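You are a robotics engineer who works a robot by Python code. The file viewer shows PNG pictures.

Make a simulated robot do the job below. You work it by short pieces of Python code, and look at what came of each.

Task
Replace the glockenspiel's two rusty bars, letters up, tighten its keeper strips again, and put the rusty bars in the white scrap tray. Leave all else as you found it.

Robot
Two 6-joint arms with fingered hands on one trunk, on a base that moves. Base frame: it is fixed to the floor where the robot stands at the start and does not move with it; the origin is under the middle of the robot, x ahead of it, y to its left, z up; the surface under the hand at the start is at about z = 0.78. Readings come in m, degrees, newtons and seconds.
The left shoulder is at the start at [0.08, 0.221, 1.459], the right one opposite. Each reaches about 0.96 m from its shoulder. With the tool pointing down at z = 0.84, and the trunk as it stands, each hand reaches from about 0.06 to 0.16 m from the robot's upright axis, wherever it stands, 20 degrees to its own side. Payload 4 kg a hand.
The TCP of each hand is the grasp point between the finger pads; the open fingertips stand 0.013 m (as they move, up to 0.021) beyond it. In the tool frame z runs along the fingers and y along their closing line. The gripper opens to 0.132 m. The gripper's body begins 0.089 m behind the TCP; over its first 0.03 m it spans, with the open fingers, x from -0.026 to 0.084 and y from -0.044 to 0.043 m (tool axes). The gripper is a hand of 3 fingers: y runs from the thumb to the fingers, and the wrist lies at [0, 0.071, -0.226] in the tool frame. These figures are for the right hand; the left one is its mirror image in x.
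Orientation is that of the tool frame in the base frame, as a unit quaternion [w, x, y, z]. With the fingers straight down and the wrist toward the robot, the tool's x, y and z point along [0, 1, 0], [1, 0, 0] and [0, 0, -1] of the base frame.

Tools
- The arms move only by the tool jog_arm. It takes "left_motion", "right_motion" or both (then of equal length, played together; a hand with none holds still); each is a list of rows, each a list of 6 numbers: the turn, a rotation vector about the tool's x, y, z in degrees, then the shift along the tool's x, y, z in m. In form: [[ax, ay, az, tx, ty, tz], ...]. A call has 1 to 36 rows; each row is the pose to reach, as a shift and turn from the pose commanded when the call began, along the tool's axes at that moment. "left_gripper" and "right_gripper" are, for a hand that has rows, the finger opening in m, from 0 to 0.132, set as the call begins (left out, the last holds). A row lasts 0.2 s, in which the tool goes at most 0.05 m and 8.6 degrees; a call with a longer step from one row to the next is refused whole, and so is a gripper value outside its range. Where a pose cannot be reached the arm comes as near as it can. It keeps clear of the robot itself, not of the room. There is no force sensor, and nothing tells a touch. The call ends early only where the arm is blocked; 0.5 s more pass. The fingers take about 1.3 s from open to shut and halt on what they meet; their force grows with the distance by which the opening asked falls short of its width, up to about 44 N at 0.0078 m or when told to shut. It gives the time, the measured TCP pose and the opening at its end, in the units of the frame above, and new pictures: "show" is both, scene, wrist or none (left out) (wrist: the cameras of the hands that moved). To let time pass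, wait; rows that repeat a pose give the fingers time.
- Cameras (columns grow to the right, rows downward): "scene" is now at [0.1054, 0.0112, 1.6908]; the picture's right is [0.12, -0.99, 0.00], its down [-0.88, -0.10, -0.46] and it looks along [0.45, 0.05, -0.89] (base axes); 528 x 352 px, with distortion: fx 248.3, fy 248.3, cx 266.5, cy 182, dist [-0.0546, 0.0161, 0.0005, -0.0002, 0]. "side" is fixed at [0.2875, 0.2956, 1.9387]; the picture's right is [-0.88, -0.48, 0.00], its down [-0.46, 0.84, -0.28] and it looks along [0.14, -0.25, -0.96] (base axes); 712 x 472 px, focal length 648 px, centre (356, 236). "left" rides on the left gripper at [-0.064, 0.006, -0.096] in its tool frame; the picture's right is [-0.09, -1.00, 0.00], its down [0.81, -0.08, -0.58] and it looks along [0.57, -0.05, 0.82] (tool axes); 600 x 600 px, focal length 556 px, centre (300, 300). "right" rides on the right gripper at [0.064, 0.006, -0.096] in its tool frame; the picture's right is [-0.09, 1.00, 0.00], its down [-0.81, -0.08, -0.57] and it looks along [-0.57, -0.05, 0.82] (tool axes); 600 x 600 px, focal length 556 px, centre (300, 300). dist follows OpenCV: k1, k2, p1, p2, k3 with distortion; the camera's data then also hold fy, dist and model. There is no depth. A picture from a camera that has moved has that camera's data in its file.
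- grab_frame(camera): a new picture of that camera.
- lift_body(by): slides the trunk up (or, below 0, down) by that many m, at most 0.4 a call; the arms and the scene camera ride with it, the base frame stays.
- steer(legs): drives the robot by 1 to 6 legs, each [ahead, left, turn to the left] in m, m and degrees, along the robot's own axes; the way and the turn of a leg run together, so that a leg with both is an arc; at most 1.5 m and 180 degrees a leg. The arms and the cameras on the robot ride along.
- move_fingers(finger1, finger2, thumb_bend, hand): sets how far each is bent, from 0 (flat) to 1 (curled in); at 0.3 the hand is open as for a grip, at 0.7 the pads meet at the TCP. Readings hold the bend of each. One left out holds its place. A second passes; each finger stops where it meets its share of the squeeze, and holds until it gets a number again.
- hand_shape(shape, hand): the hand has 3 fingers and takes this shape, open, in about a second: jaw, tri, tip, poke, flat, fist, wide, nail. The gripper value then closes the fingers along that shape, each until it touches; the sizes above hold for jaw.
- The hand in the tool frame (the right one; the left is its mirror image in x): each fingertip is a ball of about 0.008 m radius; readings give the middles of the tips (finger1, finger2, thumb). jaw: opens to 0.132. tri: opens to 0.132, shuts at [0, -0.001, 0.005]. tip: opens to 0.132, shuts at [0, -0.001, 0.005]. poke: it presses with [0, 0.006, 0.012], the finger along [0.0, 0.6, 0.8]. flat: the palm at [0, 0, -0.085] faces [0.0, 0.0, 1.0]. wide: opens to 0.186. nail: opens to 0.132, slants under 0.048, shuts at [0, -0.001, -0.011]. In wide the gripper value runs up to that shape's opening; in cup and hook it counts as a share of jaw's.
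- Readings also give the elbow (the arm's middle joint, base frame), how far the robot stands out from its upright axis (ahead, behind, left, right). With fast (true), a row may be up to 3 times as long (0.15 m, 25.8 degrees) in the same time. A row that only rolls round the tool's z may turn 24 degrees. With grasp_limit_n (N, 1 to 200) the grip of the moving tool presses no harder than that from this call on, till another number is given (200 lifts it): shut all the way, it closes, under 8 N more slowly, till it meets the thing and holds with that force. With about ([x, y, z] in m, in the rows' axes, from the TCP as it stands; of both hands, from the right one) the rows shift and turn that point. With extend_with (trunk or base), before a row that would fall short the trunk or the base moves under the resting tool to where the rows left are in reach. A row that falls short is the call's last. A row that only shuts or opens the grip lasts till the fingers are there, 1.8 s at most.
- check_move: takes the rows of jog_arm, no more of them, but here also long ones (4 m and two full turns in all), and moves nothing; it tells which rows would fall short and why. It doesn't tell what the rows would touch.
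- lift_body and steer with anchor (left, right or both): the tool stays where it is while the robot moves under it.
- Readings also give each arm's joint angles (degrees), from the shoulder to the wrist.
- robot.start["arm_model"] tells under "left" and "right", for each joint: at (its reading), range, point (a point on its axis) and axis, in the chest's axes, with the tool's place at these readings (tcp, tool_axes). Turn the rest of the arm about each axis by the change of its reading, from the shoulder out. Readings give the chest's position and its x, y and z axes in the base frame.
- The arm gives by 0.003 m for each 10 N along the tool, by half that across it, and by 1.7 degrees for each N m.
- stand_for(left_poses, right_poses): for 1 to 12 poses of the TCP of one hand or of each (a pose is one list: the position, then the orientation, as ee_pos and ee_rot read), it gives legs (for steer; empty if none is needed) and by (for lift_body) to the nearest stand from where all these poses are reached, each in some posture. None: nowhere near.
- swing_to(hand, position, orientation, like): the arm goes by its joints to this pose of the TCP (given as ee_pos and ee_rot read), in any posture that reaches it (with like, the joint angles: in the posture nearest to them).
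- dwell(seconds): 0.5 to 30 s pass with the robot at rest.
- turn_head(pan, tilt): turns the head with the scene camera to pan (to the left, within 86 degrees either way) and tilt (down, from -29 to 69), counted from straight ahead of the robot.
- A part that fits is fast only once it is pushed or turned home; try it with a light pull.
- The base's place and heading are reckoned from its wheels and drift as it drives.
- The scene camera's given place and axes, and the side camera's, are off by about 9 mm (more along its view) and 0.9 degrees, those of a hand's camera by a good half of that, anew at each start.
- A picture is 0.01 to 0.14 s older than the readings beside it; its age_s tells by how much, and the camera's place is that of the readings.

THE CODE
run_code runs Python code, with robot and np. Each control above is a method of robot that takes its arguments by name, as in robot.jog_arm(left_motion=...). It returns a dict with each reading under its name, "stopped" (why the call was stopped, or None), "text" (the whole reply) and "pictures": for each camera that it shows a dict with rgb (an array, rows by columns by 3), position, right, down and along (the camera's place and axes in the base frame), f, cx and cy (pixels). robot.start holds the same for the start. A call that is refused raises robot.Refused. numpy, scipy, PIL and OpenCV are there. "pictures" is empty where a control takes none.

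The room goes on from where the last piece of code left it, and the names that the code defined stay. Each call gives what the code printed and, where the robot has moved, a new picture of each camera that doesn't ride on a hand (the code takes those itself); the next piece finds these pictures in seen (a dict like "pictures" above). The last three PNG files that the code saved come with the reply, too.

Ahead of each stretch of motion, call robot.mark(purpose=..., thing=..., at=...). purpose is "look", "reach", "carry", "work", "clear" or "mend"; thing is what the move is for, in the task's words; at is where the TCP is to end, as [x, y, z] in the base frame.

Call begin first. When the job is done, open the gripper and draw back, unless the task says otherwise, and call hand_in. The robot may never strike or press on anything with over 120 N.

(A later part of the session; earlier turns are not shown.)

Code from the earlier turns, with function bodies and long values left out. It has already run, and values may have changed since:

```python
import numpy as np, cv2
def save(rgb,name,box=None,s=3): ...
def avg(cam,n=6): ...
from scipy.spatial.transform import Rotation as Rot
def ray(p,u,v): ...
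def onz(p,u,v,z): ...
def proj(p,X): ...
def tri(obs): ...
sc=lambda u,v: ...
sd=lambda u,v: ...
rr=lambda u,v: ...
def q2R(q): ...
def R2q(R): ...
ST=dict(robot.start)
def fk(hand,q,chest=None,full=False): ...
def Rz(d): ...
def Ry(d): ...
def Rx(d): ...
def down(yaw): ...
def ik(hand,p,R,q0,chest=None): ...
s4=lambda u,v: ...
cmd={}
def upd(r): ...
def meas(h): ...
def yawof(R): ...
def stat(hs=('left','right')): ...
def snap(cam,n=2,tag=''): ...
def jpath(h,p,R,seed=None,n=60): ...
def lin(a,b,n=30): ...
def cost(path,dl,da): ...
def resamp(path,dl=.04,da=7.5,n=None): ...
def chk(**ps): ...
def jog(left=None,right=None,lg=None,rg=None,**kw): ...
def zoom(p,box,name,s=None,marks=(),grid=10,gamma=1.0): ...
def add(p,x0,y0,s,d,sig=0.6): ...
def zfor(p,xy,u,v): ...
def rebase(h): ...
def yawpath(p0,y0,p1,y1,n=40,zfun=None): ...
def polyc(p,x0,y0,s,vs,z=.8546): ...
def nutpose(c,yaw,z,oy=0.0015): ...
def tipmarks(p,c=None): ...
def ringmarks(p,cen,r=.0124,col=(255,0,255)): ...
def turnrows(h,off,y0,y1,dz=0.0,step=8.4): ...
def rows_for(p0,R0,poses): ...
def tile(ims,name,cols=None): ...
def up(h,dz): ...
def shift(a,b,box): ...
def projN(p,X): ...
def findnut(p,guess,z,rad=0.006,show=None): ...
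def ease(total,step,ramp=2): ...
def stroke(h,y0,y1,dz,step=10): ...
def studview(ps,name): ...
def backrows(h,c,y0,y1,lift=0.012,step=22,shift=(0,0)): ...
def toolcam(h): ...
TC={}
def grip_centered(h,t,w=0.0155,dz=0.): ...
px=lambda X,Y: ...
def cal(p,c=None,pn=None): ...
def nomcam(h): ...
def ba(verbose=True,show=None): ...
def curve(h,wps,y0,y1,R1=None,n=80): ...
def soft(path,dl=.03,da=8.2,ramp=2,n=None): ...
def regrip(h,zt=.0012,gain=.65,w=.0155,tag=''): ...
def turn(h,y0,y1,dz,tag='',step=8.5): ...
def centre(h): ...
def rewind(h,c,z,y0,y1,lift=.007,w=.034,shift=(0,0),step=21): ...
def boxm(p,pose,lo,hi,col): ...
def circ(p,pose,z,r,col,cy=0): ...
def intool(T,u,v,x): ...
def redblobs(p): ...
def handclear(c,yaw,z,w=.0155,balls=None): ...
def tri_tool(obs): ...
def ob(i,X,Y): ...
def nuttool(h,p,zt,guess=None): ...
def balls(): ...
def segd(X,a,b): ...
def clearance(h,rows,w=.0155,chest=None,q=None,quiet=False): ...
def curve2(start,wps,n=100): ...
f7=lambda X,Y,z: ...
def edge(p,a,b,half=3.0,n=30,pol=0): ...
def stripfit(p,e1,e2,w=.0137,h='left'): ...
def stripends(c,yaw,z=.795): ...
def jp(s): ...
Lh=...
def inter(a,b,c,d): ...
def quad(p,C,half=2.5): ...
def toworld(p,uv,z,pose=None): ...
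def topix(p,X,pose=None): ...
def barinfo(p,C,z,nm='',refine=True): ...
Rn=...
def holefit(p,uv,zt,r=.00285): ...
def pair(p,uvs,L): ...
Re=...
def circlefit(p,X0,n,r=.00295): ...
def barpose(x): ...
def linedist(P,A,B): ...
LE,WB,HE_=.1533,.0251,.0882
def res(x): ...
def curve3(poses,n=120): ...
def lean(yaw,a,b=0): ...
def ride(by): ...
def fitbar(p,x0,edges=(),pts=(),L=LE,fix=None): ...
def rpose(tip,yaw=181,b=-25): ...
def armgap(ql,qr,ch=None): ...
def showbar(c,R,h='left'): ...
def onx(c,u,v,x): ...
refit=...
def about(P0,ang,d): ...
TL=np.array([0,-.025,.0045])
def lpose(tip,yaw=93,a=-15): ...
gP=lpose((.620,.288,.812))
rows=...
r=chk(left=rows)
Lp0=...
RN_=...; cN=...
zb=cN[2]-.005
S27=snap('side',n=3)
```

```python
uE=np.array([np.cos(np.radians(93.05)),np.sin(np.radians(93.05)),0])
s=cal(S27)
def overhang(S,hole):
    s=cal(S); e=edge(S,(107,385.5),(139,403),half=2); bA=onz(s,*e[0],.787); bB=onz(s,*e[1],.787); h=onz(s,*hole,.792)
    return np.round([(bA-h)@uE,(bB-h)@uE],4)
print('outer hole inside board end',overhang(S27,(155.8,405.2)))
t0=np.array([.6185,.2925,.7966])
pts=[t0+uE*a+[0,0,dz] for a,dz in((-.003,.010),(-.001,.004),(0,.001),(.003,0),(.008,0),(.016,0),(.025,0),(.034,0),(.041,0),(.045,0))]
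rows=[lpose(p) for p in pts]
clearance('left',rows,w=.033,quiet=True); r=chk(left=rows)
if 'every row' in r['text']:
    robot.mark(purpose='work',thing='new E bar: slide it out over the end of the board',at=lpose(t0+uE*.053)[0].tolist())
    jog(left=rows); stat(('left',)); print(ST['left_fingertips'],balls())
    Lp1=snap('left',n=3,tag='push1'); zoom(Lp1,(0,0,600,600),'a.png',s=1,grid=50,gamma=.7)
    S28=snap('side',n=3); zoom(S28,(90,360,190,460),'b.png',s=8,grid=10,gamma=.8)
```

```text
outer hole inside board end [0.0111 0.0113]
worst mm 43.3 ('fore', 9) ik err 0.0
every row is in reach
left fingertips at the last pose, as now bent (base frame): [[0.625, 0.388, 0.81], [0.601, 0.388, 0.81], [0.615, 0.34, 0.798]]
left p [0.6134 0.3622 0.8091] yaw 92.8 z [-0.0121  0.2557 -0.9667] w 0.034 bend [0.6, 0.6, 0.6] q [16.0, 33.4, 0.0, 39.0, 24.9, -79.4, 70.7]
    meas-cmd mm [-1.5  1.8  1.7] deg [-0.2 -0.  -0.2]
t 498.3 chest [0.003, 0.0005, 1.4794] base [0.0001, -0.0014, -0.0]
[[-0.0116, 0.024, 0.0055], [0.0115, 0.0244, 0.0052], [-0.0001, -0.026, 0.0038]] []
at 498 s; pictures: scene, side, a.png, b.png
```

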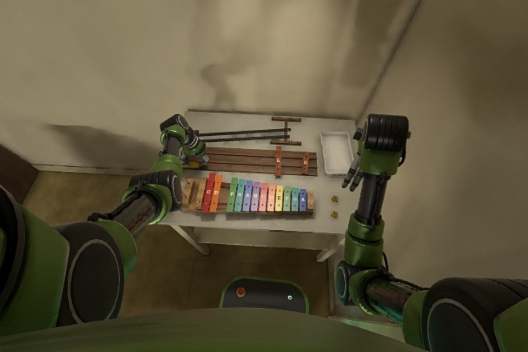

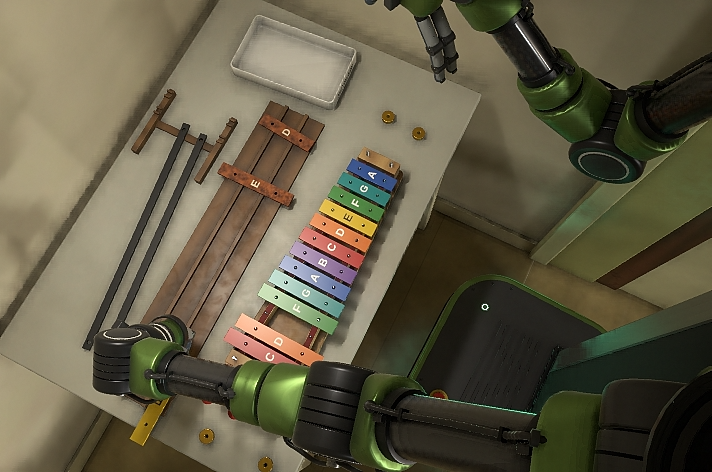

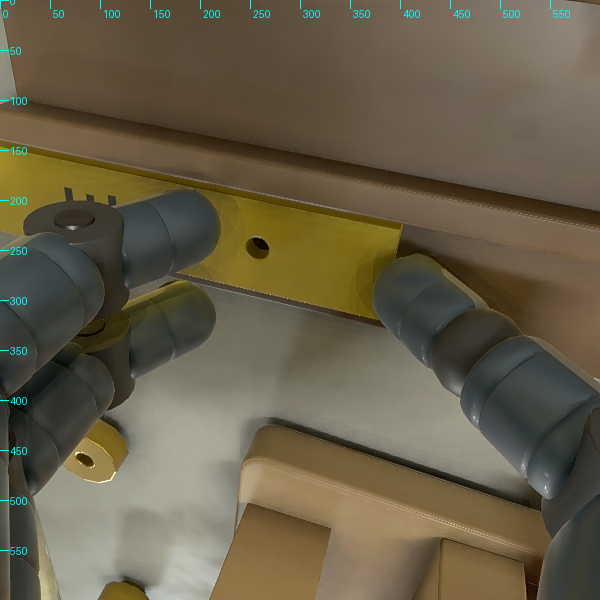

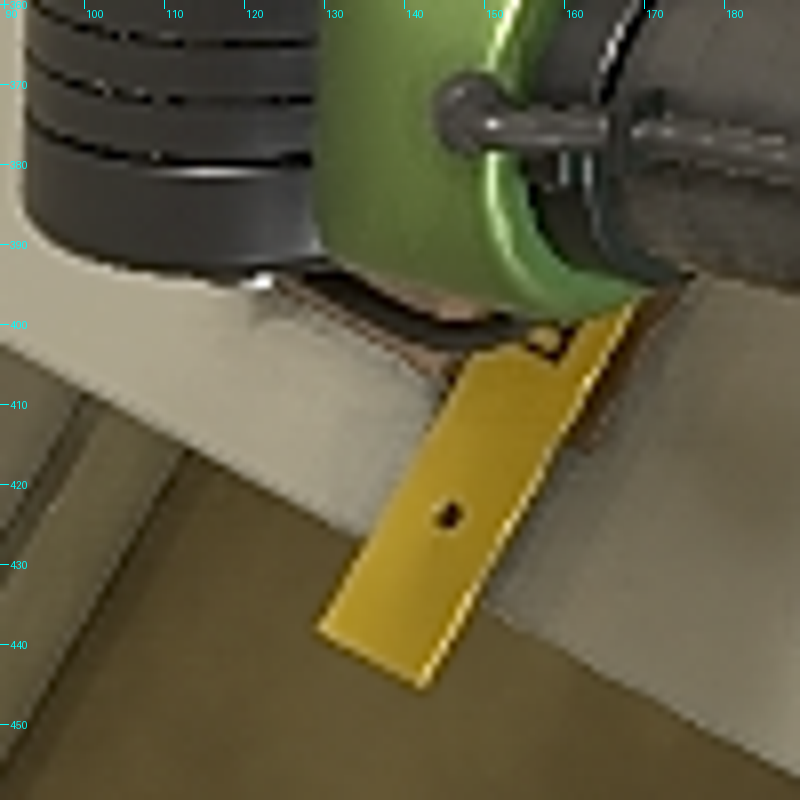

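```python
s=cal(S28); h_=onz(s,145.5,423.8,.792); h0=onz(cal(S27),155.8,405.2,.792); mv=(h_-h0)@uE; inside=HE_/2+.0112-mv; print('moved',mv,'CoM inside',inside)
add=inside-.0085; a1=.045+add
rows=[lpose(t0+uE*a) for a in(.045+add*.4,.045+add*.8,a1)]
jog(left=rows)
Lp2=snap('left',n=3,tag='push2'); S29=snap('side',n=3)
cG=cN+uE*(mv+add); print('centre now',cG)
gG=np.r_[(cG+uE*.029)[:2],.826]+down(183)[:,1]*.001; print(gG)
l0=cmd['left']
rows=soft(curve3([l0,(l0[0]+[0,-.004,.012],l0[1]),(np.array([.614,.385,.848]),lean(108,-9,0)),(np.array([.612,.435,.85]),lean(145,-3,0)),(np.r_[gG[:2],.838],down(178)),(gG,down(183))]),dl=.03,ramp=2)
qs=clearance('left',rows,w=.033,quiet=False); r=chk(left=rows)
zoom(S29,(90,360,190,460),'b.png',s=8,grid=10,gamma=.8)
```

```text
moved 0.03386605736265946 CoM inside 0.02143394263734054
centre now [0.611  0.4298 0.7914]
[0.6084 0.4587 0.826 ]
0 [0.614 0.37  0.816] 93 fore 47 [ 17  35   0  37  25 -79  70] 0.0
1 [0.614 0.371 0.831] 97 fore 53 [ 18  33   0  43  27 -82  74] 0.0
2 [0.614 0.381 0.846] 105 fore 62 [ 20  32   0  46  30 -83  80] 0.0
3 [0.614 0.39  0.848] 112 fore 64 [ 21  32   0  47  32 -80  85] 0.0
4 [0.614 0.401 0.849] 120 fore 66 [ 23  31   0  48  34 -77  90] 0.0
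5 [0.613 0.413 0.85 ] 128 fore 68 [ 24  31   0  49  35 -74  95] 0.0
6 [0.613 0.424 0.85 ] 136 fore 71 [ 26  30   0  50  35 -70 101] 0.0
7 [0.612 0.434 0.85 ] 144 fore 73 [ 27  29   0  52  36 -67 106] 0.0
8 [0.611 0.441 0.85 ] 151 fore 72 [ 28  28   0  54  35 -63 113] 0.0
9 [0.61  0.449 0.848] 159 fore 69 [ 28  26   0  55  33 -59 120] 0.0
10 [0.609 0.455 0.845] 167 fore 65 [ 28  25   0  56  30 -54 127] 0.0
11 [0.608 0.458 0.84 ] 175 fore 59 [ 28  24   0  57  27 -50 135] 0.0
12 [0.608 0.459 0.834] -180 wrist 51 [ 27  24   0  56  24 -46 142] 0.0
13 [0.608 0.459 0.826] -177 wrist 44 [ 27  24   0  55  22 -44 145] 0.0
worst mm 44.1 ('wrist', 13) ik err 0.0
every row is in reach
left fingertips at the last pose, as now bent (base frame): [[0.583, 0.472, 0.822], [0.583, 0.448, 0.822], [0.632, 0.462, 0.824]]
at 499 s; pictures: scene, side, b.png
```

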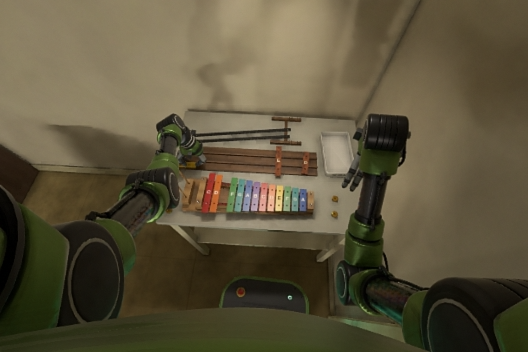

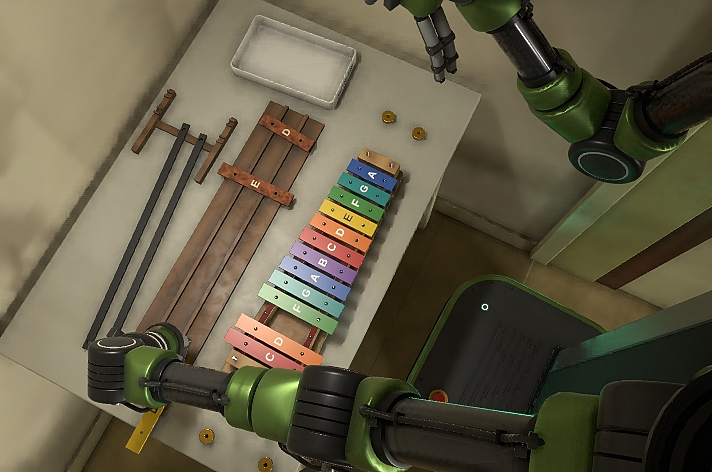

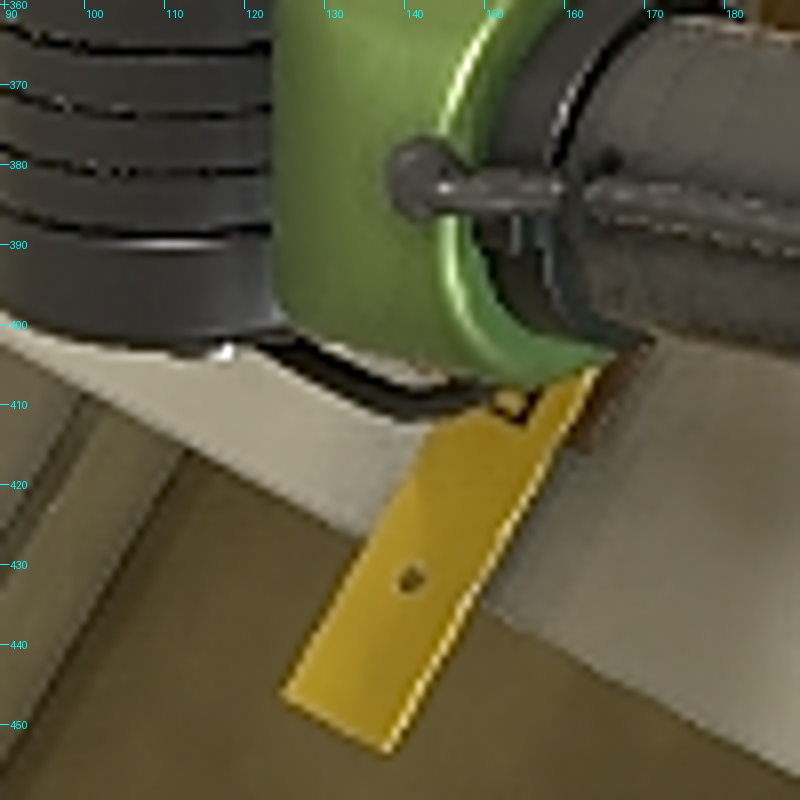

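```python
h_=onz(cal(S29),141,431.8,.792); mv2=(h_-h0)@uE; print('moved',mv2,'CoM inside',HE_/2+.0112-mv2)
zoom(Lp2,(0,60,450,360),'a.png',s=3,grid=20,gamma=.7)
```

```text
moved 0.04832042498578152 CoM inside 0.006979575014218482
at 499 s; pictures: a.png
```

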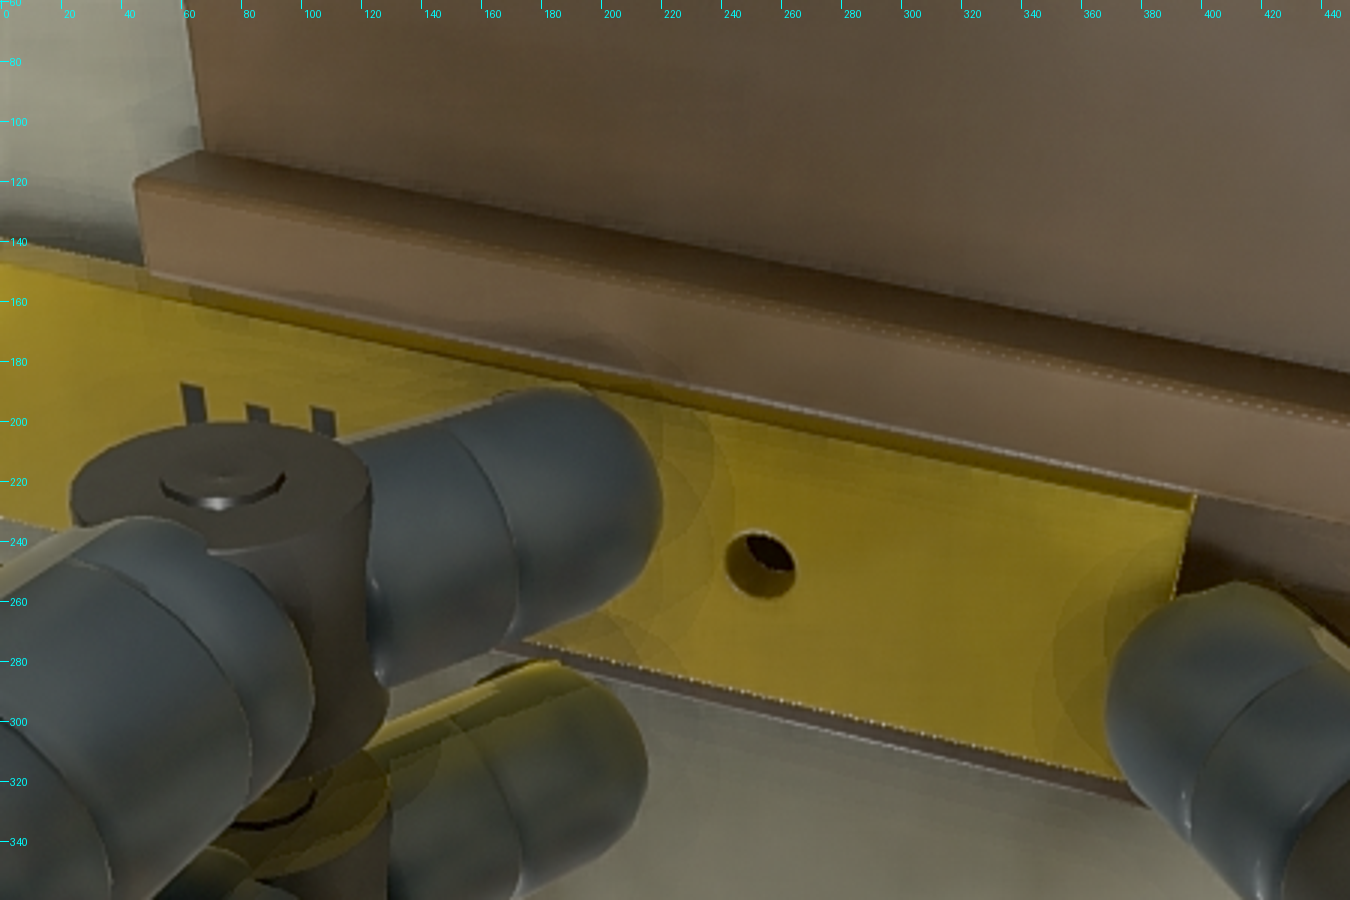

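```python
robot.mark(purpose='reach',thing='new E bar',at=np.r_[gG[:2],.796].tolist())
rows=[(l0[0]+[0,-.002,.001],l0[1])]+rows
jog(left=rows); stat(('left',)); print(ST['left_fingertips'],balls())
Lg0=snap('left',n=3,tag='newE_hover'); zoom(Lg0,(0,0,600,600),'a.png',s=2,grid=50,gamma=.7)
```

```text
left p [0.6073 0.4622 0.8272] yaw -177.2 z [ 0.0056  0.003  -1.    ] w 0.033 bend [0.6, 0.6, 0.6] q [27.5, 22.8, 0.0, 57.7, 22.4, -44.9, 144.4]
    meas-cmd mm [-1.1  3.5  1.2] deg [ 0.2 -0.3 -0.2]
t 502.9 chest [0.0035, 0.0015, 1.479] base [0.0001, -0.0014, -0.0]
[[-0.0116, 0.024, 0.0055], [0.0115, 0.0244, 0.0052], [0.0001, -0.0258, 0.0042]] [(207.9, 396.6), (234.5, 411.6)]
at 503 s; pictures: scene, side, a.png
```

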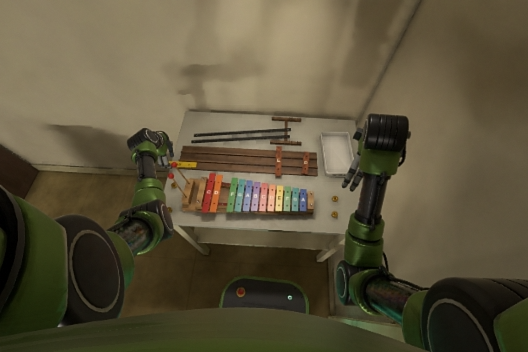

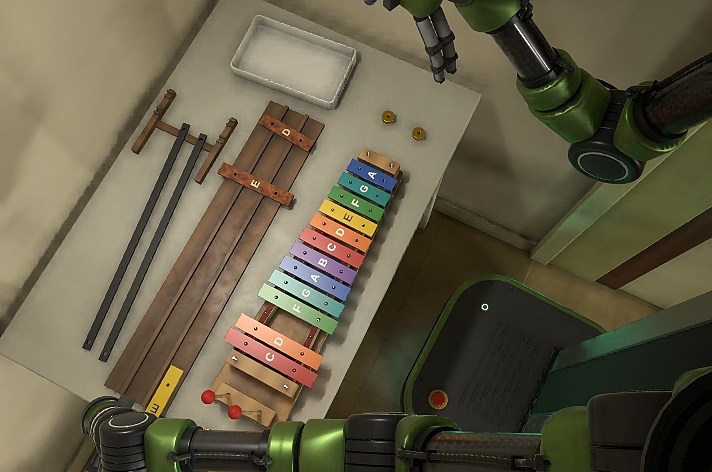

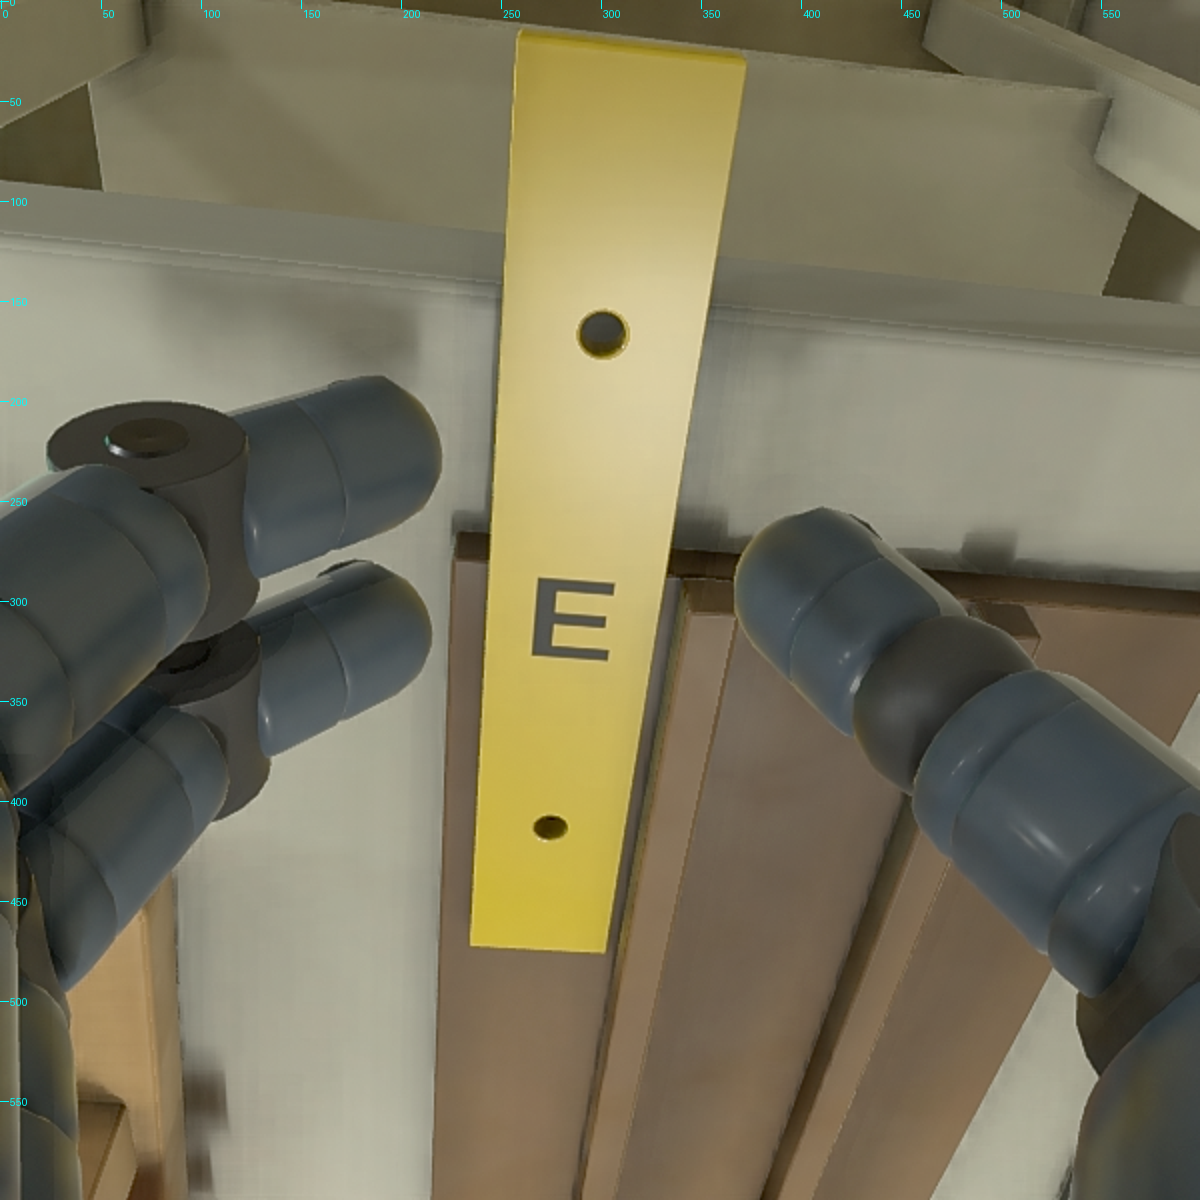

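```python
ho=holefit(Lg0,(301.5,167),.035)[0]; hi=holefit(Lg0,(275,413.5),.035)[0]
cN,RN_=fitbar(Lg0,[.611,.43,.792,93,0,0],[((258,30),(235.5,465),'+'),((372,42),(303,470),'-'),((264,21),(367,33),'F'),((240,472.5),(298,476.5),'N')],[(ho,(HE_/2,0)),(hi,(-HE_/2,0))],fix={5:(0,1)})
for uv in((228,279.5),(242,281),(338,288.5),(560,303)):
    w=toworld(Lg0,uv,cN[2]-.005); print(uv,np.round(w,4),'along',round((w-cN)@RN_[:,0],4),'side',round((w-cN)@RN_[:,1],4))
print('table at board foot',np.round(zfor(dict(TC['left'],position=cmd['left'][0]+cmd['left'][1]@TC['left']['position'],right=cmd['left'][1]@TC['left']['right'],down=cmd['left'][1]@TC['left']['down'],along=cmd['left'][1]@TC['left']['along']),toworld(Lg0,(228,279.5),cN[2]-.005),228.5,266),4))
```

```text
[ 0.6109  0.4284  0.7898 93.2994  0.3427  0.0638] [ 0.1  0.8 -0.1 -0.1  0.4  0.4 -0.6 -0.4  0.3  0.3  0.2 -0.2  0.1] [0.13, 0.11, 0.17, 0.15]
(228, 279.5) [0.5929 0.4328 0.7848] along 0.0055 side 0.0177
(242, 281) [0.5971 0.433  0.7848] along 0.0054 side 0.0136
(338, 288.5) [0.6258 0.4347 0.7848] along 0.0055 side -0.0152
(560, 303) [0.6941 0.44   0.7848] along 0.0068 side -0.0837
table at board foot [0.7774 0.0006]
at 503 s; pictures: none, as the robot has not moved
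```

```python
Rg=down(183.3); pg=cN+RN_@[.0257,0,0]+[0,0,.0042]+Rg[:,1]*.0008; print(pg)
p0=cmd['left'][0]
rows=[(p0+(pg-p0)*np.array([a,a,b]),Rg) for a,b in((.5,.2),(.9,.5),(1,.78),(1,.94),(1,1))]
clearance('left',rows,w=.033,quiet=True)
jog(left=rows,lg=.033); stat(('left',)); print(ST['left_fingertips'],balls())
Lg1=snap('left',n=3,tag='newE_down')
c1,R1=refit(Lg1,cN,RN_); showbar(c1,R1)
zoom(Lg1,(0,0,600,600),'a.png',s=2,grid=50,gamma=.7,marks=[tuple(topix(Lg1,c1+R1@[a,b,0])) for a in(-LE/2,-.044,0,.044,LE/2) for b in(-WB/2,0,WB/2)])
```

```text
[0.6086 0.454  0.7939]
worst mm 26.1 ('fore', 4) ik err 0.0
left p [0.607  0.4563 0.794 ] yaw -176.8 z [ 0.0042  0.0015 -1.    ] w 0.0326 bend [0.6, 0.6, 0.61] q [26.9, 24.8, 0.0, 48.8, 24.6, -38.3, 141.7]
    meas-cmd mm [-1.6  2.3  0.1] deg [ 0.1 -0.2 -0.1]
t 504.4 chest [0.0033, 0.0014, 1.479] base [0.0001, -0.0014, -0.0]
[[-0.0116, 0.024, 0.0055], [0.0115, 0.0244, 0.0052], [0.0001, -0.0258, 0.0042]] [(207.9, 396.5), (234.5, 411.6)]
[ 0.6115  0.429   0.791  93.2791  1.147   2.7443] [-1.8 -0.2  0.6  0.3  0.7  0.3  0.8] [0.31, 0.11]
top of bar in tool at x -0.012 [-12.   -1.4   3.6] along 37.1
top of bar in tool at x 0 [ 0.  -1.4  3.4] along 25.1
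top of bar in tool at x 0.012 [12.  -1.4  3.1] along 13.1
at 504 s; pictures: scene, side, a.png
```

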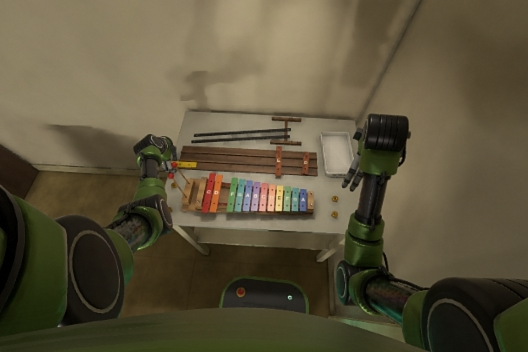

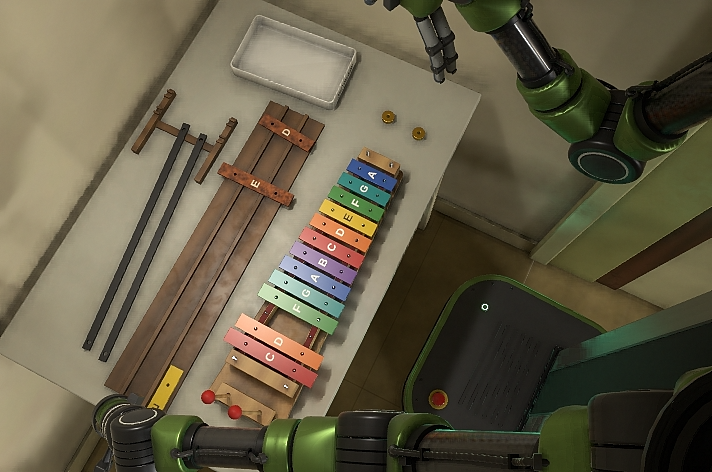

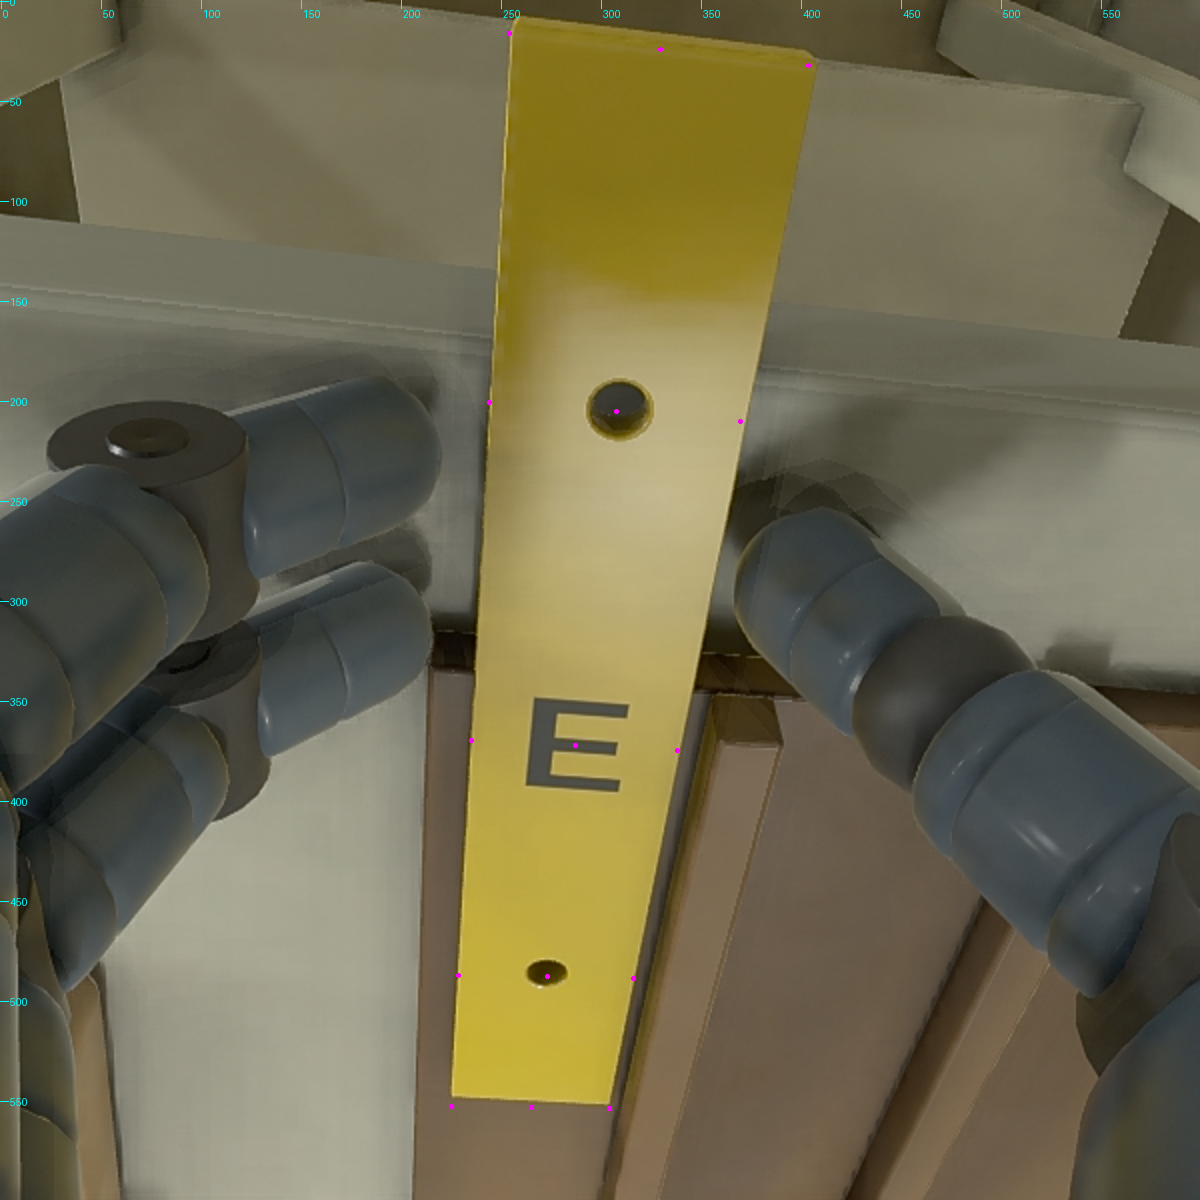

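```python
def fullfit(p,c,R,long=((.07,-.07),),ends='FN',it=2):
    for _ in range(it):
        f=lambda a,b:topix(p,c+R@[a,b,0]); E=[]
        for s,kd in((1,'+'),(-1,'-')):
            for a,b in long: E.append((f(a,s*WB/2),f(b,s*WB/2),kd))
        if 'F' in ends: E.append((f(LE/2,.01),f(LE/2,-.01),'F'))
        if 'N' in ends: E.append((f(-LE/2,.01),f(-LE/2,-.01),'N'))
        P_=[]
        for hole in(1,-1):
            zt=(p['cmd'][1].T@(c+R@[hole*HE_/2,0,0]-p['cmd'][0]))[2]; P_.append((holefit(p,f(hole*HE_/2,0),zt)[0],(hole*HE_/2,0)))
        e=Rot.from_matrix(R).as_euler('ZYX',degrees=True)
        c,R=fitbar(p,np.r_[c,e],E,P_,fix={5:(e[2],.1)})
    return c,R
ho=holefit(Lg1,(309.5,204.5),.004)[0]; hi=holefit(Lg1,(273.5,486),.004)[0]
c1,R1=fitbar(Lg1,[.611,.429,.79,93,0,0],[((255,30),(226.5,540),'+'),((405.5,45),(306,545),'-'),((232,548.5),(298,552),'N')],[(ho,(HE_/2,0)),(hi,(-HE_/2,0))],fix={5:(0,1)}); showbar(c1,R1)
```

```text
[ 0.6115  0.4295  0.7913 93.0526  0.2563  0.1303] [-0.1 -0.1 -0.1  0.1  0.   0.5  0.1 -0.4  0.1 -0.1  0.1] [0.32, 0.13, 0.15]
top of bar in tool at x -0.012 [-12.   -1.6   2.7] along 36.6
top of bar in tool at x 0 [ 0.  -1.6  2.7] along 24.6
top of bar in tool at x 0.012 [12.  -1.5  2.6] along 12.6
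at 504 s; pictures: none, as the robot has not moved
```

```python
Rg=down(183.1); pg=c1+R1@[.0252,0,0]+[0,0,.0040]+Rg[:,1]*.0008; print(pg)
jog(left=[(pg,Rg)])
jog(left=[(pg,Rg)]*5,lg=.021,grasp_limit_n=7); stat(('left',)); print(ST['left_fingertips'])
Lg2=snap('left',n=3,tag='newE_shut')
LONG=((.072,.048),(0,-.07))
c2,R2=fullfit(Lg2,c1,R1,LONG,'N',3); showbar(c2,R2)
zoom(Lg2,(100,0,500,600),'a.png',s=2,grid=50,gamma=.7,marks=[tuple(topix(Lg2,c2+R2@[a,b,0])) for a in(-LE/2,-.044,0,.044,LE/2) for b in(-WB/2,0,WB/2)])
```

```text
[0.6094 0.4546 0.7952]
left p [0.6096 0.4569 0.7957] yaw -176.8 z [ 0.0042  0.0015 -1.    ] w 0.0228 bend [0.63, 0.63, 0.63] q [27.0, 24.7, 0.0, 49.5, 24.4, -38.7, 142.0]
    meas-cmd mm [0.2 2.3 0.5] deg [ 0.1 -0.2  0.1]
t 507.7 chest [0.0033, 0.0015, 1.479] base [0.0001, -0.0014, -0.0]
[[-0.0115, 0.0197, 0.0048], [0.0116, 0.0187, 0.0056], [0.0003, -0.0192, 0.0044]]
[ 0.6113  0.4299  0.7911 93.2886 -0.1105 -0.9486] [ 4.3  0.3 -0.7  0.8 -1.8  0.1  1.5 -1.5 -3.   0.9  1.8 -1.6  0.9 -0.1
 -0.1] [1.0, 0.14, 1.38, 0.09, 0.03]
[ 0.6112  0.4299  0.791  93.5112 -0.2172 -0.1204] [ 3.   0.3 -0.4  0.4 -0.7 -0.8  1.1 -0.9 -1.8  0.2  1.5 -1.3  0.6 -0.2
  0.1] [0.88, 0.15, 1.17, 0.08, 0.15]
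[ 0.6111  0.4299  0.7911 93.7844 -0.2227  0.194 ] [ 1.1  0.  -0.2  0.4 -0.6  0.3  0.4 -0.4 -1.1  0.5  0.8 -0.7  0.3  0.
  0. ] [0.06, 0.15, 0.17, 0.08, 0.15]
top of bar in tool at x -0.012 [-12.    0.1   4. ] along 36.7
top of bar in tool at x 0 [ 0.  -0.1  4. ] along 24.7
top of bar in tool at x 0.012 [12.  -0.2  4.1] along 12.7
at 508 s; pictures: scene, side, a.png
```

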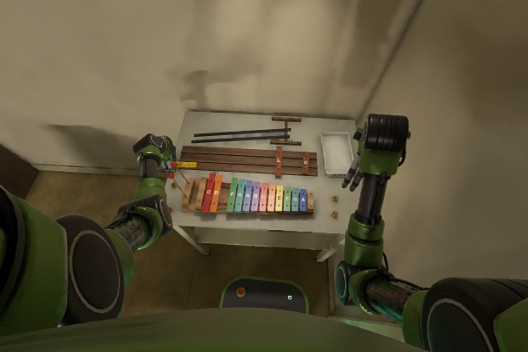

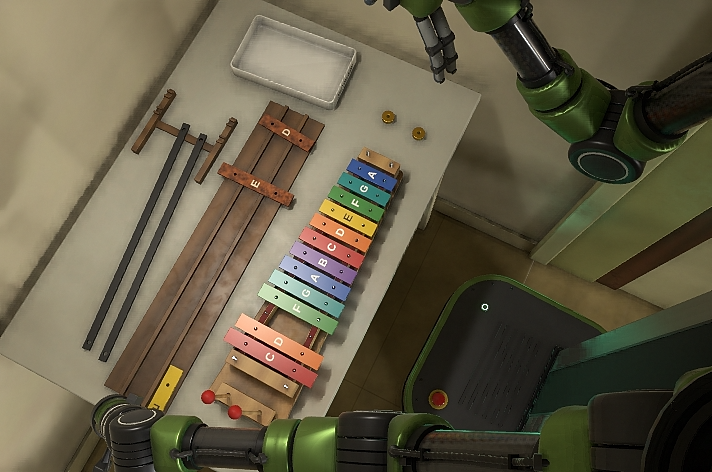

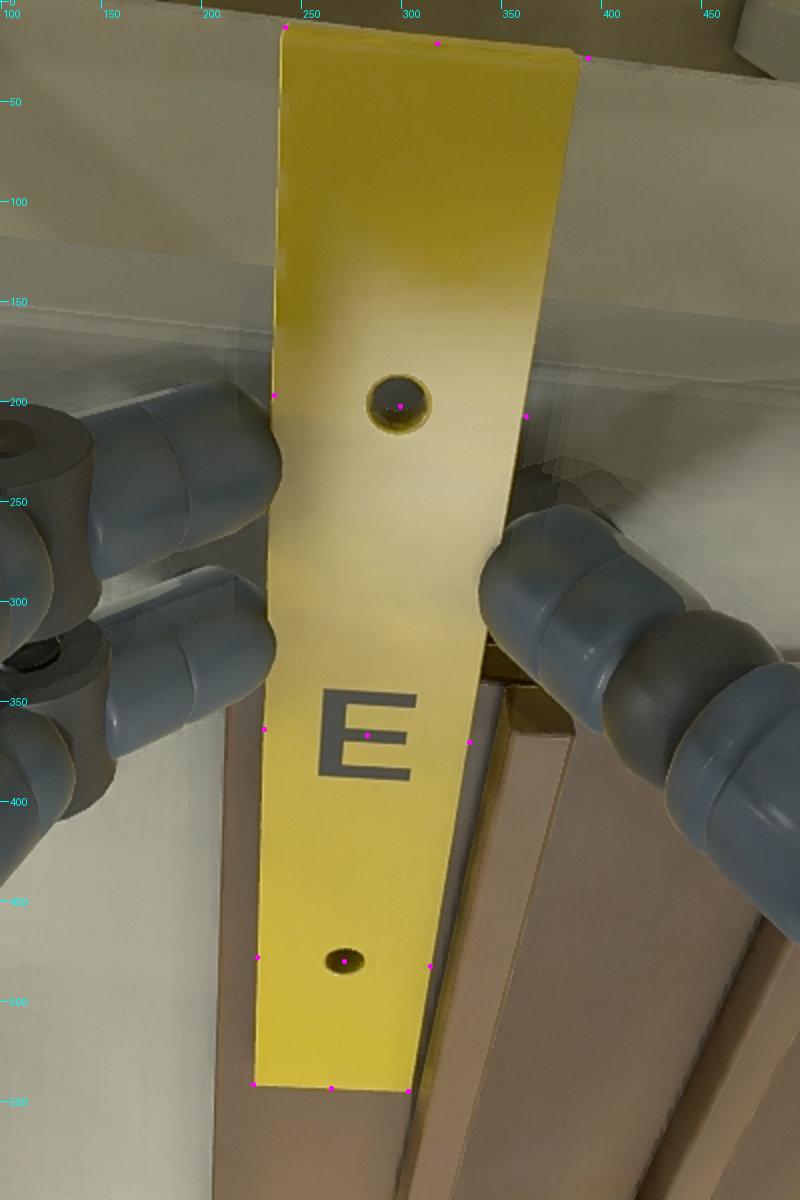

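```python
robot.mark(purpose='carry',thing='new E bar',at=[.504,.2015,.845])
jog(left=[(pg,Rg)]*2+[(pg+[0,0,d],Rg) for d in(.002,.005,.009,.012)],lg=.019,grasp_limit_n=16); stat(('left',)); print(ST['left_fingertips'])
Lg3=snap('left',n=3,tag='newE_up')
c3,R3=fullfit(Lg3,c2+[0,0,.012],R2,LONG,'N',4); showbar(c3,R3)
zoom(Lg3,(100,0,500,600),'a.png',s=2,grid=50,gamma=.7,marks=[tuple(topix(Lg3,c3+R3@[a,b,0])) for a in(-LE/2,-.044,0,.044,LE/2) for b in(-WB/2,0,WB/2)])
```

```text
left p [0.6077 0.4563 0.8091] yaw -176.8 z [ 0.0042  0.0015 -1.    ] w 0.0195 bend [0.65, 0.65, 0.64] q [26.9, 23.6, 0.0, 53.2, 23.1, -41.2, 143.7]
    meas-cmd mm [-1.7  1.7  1.9] deg [ 0.1 -0.2  0.1]
t 509.5 chest [0.0034, 0.0014, 1.479] base [0.0001, -0.0014, -0.0]
[[-0.0126, 0.0168, 0.0047], [0.0124, 0.0173, 0.0053], [0.0004, -0.0179, 0.0042]]
[ 0.6111  0.4306  0.8031 93.797  -0.1226  0.1777] [-0.4 -0.3  1.5  1.6  0.8 -1.   0.9 -0.8  0.9 -0.3 -2.7  1.   0.7  0.4
 -0. ] [1.53, 1.44, 1.3, 1.08, 1.26]
[ 0.6113  0.4309  0.8033 93.9188 -0.202   0.8571] [-0.1  0.   0.6 -0.3  0.4 -1.4  1.4 -0.6  1.  -0.2 -2.2  1.1 -0.1 -0.2
  0.1] [1.57, 1.4, 1.46, 0.4, 1.29]
[ 0.6113  0.4312  0.8038 93.9225 -0.4037  1.6909] [-0.3  0.   0.9  0.3  0.4 -1.3  2.1 -2.   0.3  0.8 -2.9  1.9  0.2  0.1
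  0.1] [1.51, 0.5, 1.81, 0.24, 1.32]
[ 0.6114  0.4316  0.8042 93.8432 -0.5363  3.5037] [-2.7 -0.2  1.1  0.2  0.6 -0.7  2.4 -2.   1.   1.1 -2.7  1.9 -0.2  0.4
  0.2] [1.4, 0.88, 1.54, 0.19, 1.31]
top of bar in tool at x -0.012 [-12.   -0.3   2.6] along 35.0
top of bar in tool at x 0 [ 0.  -0.5  2.8] along 23.0
top of bar in tool at x 0.012 [12.  -0.6  2.9] along 11.0
at 509 s; pictures: scene, side, a.png
```

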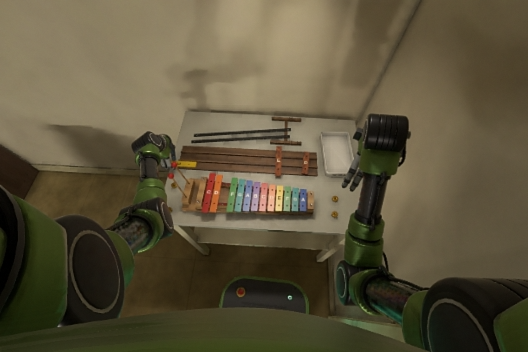

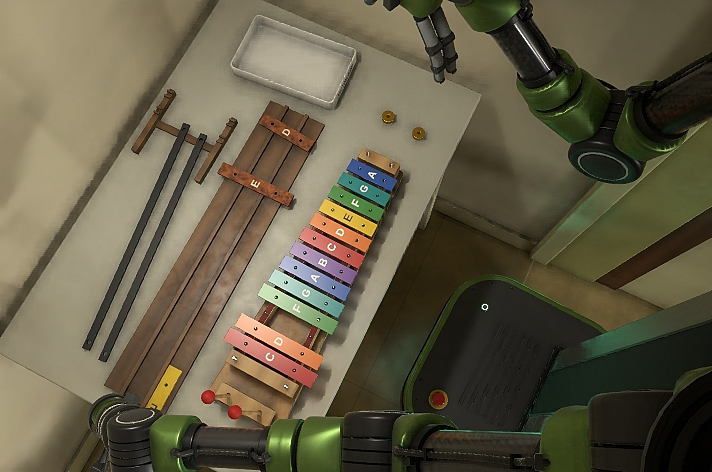

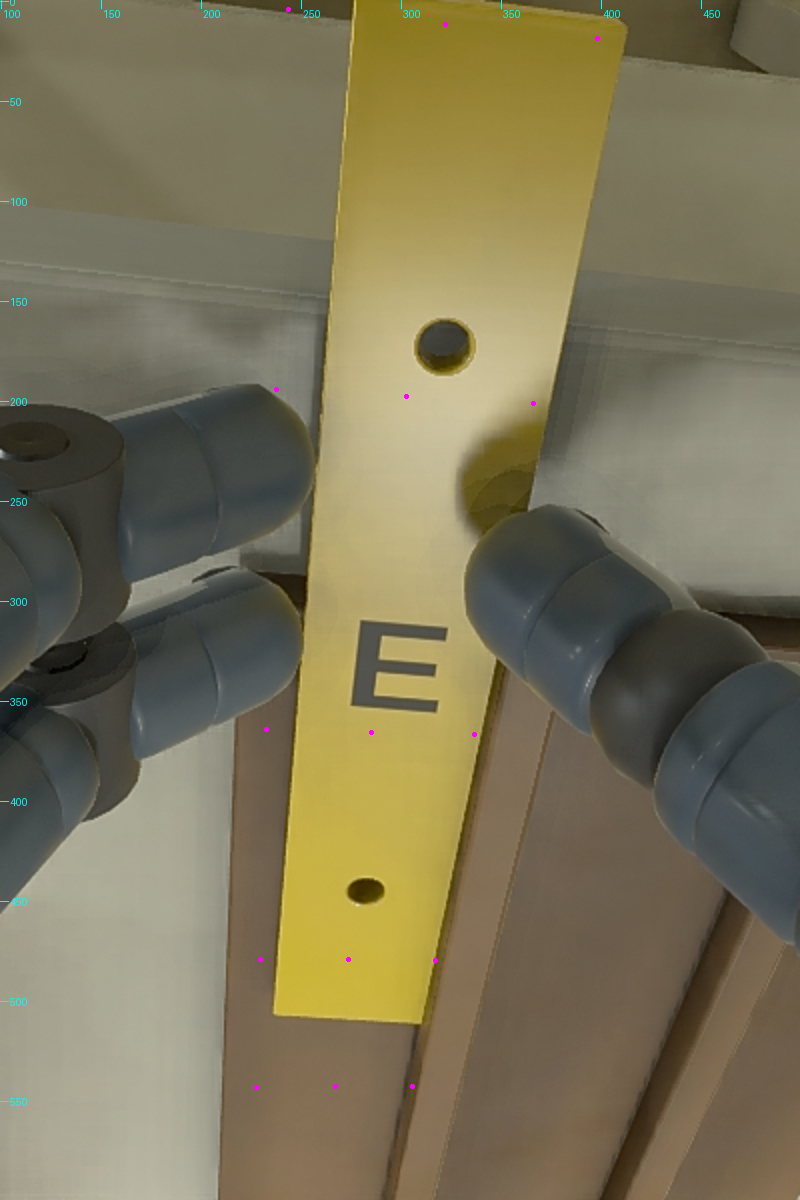

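```python
ho=holefit(Lg3,(322,173.5),.016)[0]; hi=holefit(Lg3,(282.5,445),.016)[0]
c1,R1=fitbar(Lg3,[.614,.43,.791,92,0,0],[((275,10),(261,190),'+'),((249,360),(237,500),'+'),((412,22),(373,205),'-'),((344,350),(312,505),'-'),((242,507),(305,511),'N')],[(ho,(HE_/2,0)),(hi,(-HE_/2,0))],fix={5:(0,1)}); showbar(c1,R1)
for uv in((380,320),(480,324)):
    w=toworld(Lg3,uv,c1[2]-.005); print(uv,np.round(w,4),'along',round((w-c1)@R1[:,0],4))
zoom(Lg3,(200,260,600,400),'a.png',s=4,grid=20,gamma=.6)
```

```text
[ 0.6146  0.4316  0.7909 92.6068  0.0181  0.1373] [-0.5 -0.2 -0.   0.3  0.   0.2  0.2  0.2  0.3 -0.1 -0.1 -0.1  0.2 -0.1
  0.1] [0.27, 0.15, 0.09, 0.08, 0.14]
top of bar in tool at x -0.012 [-12.   -4.3  16.2] along 35.2
top of bar in tool at x 0 [ 0.  -4.2 16.2] along 23.2
top of bar in tool at x 0.012 [12.  -4.1 16.2] along 11.2
(380, 320) [0.6361 0.4354 0.7859] along 0.0028
(480, 324) [0.663  0.4383 0.7859] along 0.0045
at 509 s; pictures: a.png
```

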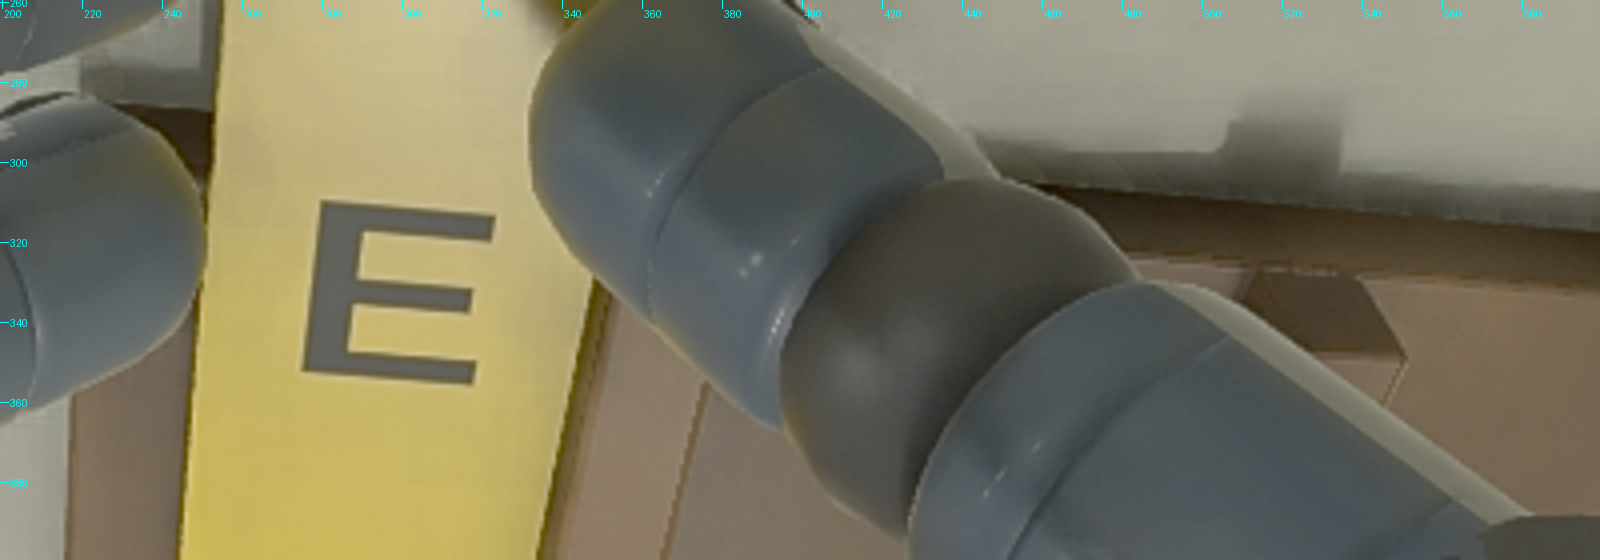

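```python
Rg=down(182.7); pg=c1+R1@[.0238,0,0]+[0,0,.0031]+Rg[:,1]*.0006; print(pg)
robot.mark(purpose='mend',thing='new E bar: grip anew',at=pg.tolist())
p0=cmd['left'][0]
jog(left=[(p0+(pg-p0)*np.array([a,a,b]),Rg) for a,b in((.5,0),(1,.2),(1,.6),(1,.9),(1,1))],lg=.032); print(ST['left_fingertips'])
Lg4=snap('left',n=3,tag='newE_down2')
c2,R2=fullfit(Lg4,c1,R1,LONG,'N',4); showbar(c2,R2)
zoom(Lg4,(100,0,500,600),'a.png',s=2,grid=50,gamma=.7,marks=[tuple(topix(Lg4,c2+R2@[a,b,0])) for a in(-LE/2,-.044,0,.044,LE/2) for b in(-WB/2,0,WB/2)])
```

```text
[0.6129 0.4554 0.794 ]
[[-0.0121, 0.0231, 0.0058], [0.0119, 0.0243, 0.0052], [-0.0001, -0.025, 0.0046]]
[ 0.6142  0.4311  0.7906 92.5874  0.0638  0.0205] [ 0.8  0.  -0.1  0.2 -0.3 -0.1  0.3  0.  -0.3  0.   0.1 -0.4  0.2 -0.1
 -0. ] [0.2, 0.13, 0.08, 0.09, 0.15]
[ 0.6142  0.431   0.7906 92.6333  0.1039  0.0911] [ 0.4 -0.  -0.1  0.2 -0.2  0.   0.2  0.1 -0.2  0.2 -0.1 -0.3  0.1 -0.
  0. ] [0.58, 0.13, 0.12, 0.09, 0.15]
[ 0.6142  0.431   0.7906 92.6338  0.1053  0.0926] [ 0.4 -0.  -0.1  0.2 -0.2  0.   0.2  0.1 -0.2  0.2 -0.1 -0.3  0.1 -0.
  0. ] [0.58, 0.13, 0.12, 0.09, 0.15]
[ 0.6142  0.431   0.7906 92.6332  0.1057  0.0908] [ 0.4 -0.  -0.1  0.2 -0.2  0.   0.2  0.1 -0.2  0.2 -0.1 -0.3  0.1 -0.
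 -0. ] [0.58, 0.13, 0.13, 0.09, 0.15]
top of bar in tool at x -0.012 [-12.   -0.2   3.6] along 36.4
top of bar in tool at x 0 [ 0.  -0.2  3.5] along 24.4
top of bar in tool at x 0.012 [12.  -0.1  3.5] along 12.4
at 511 s; pictures: scene, side, a.png
```

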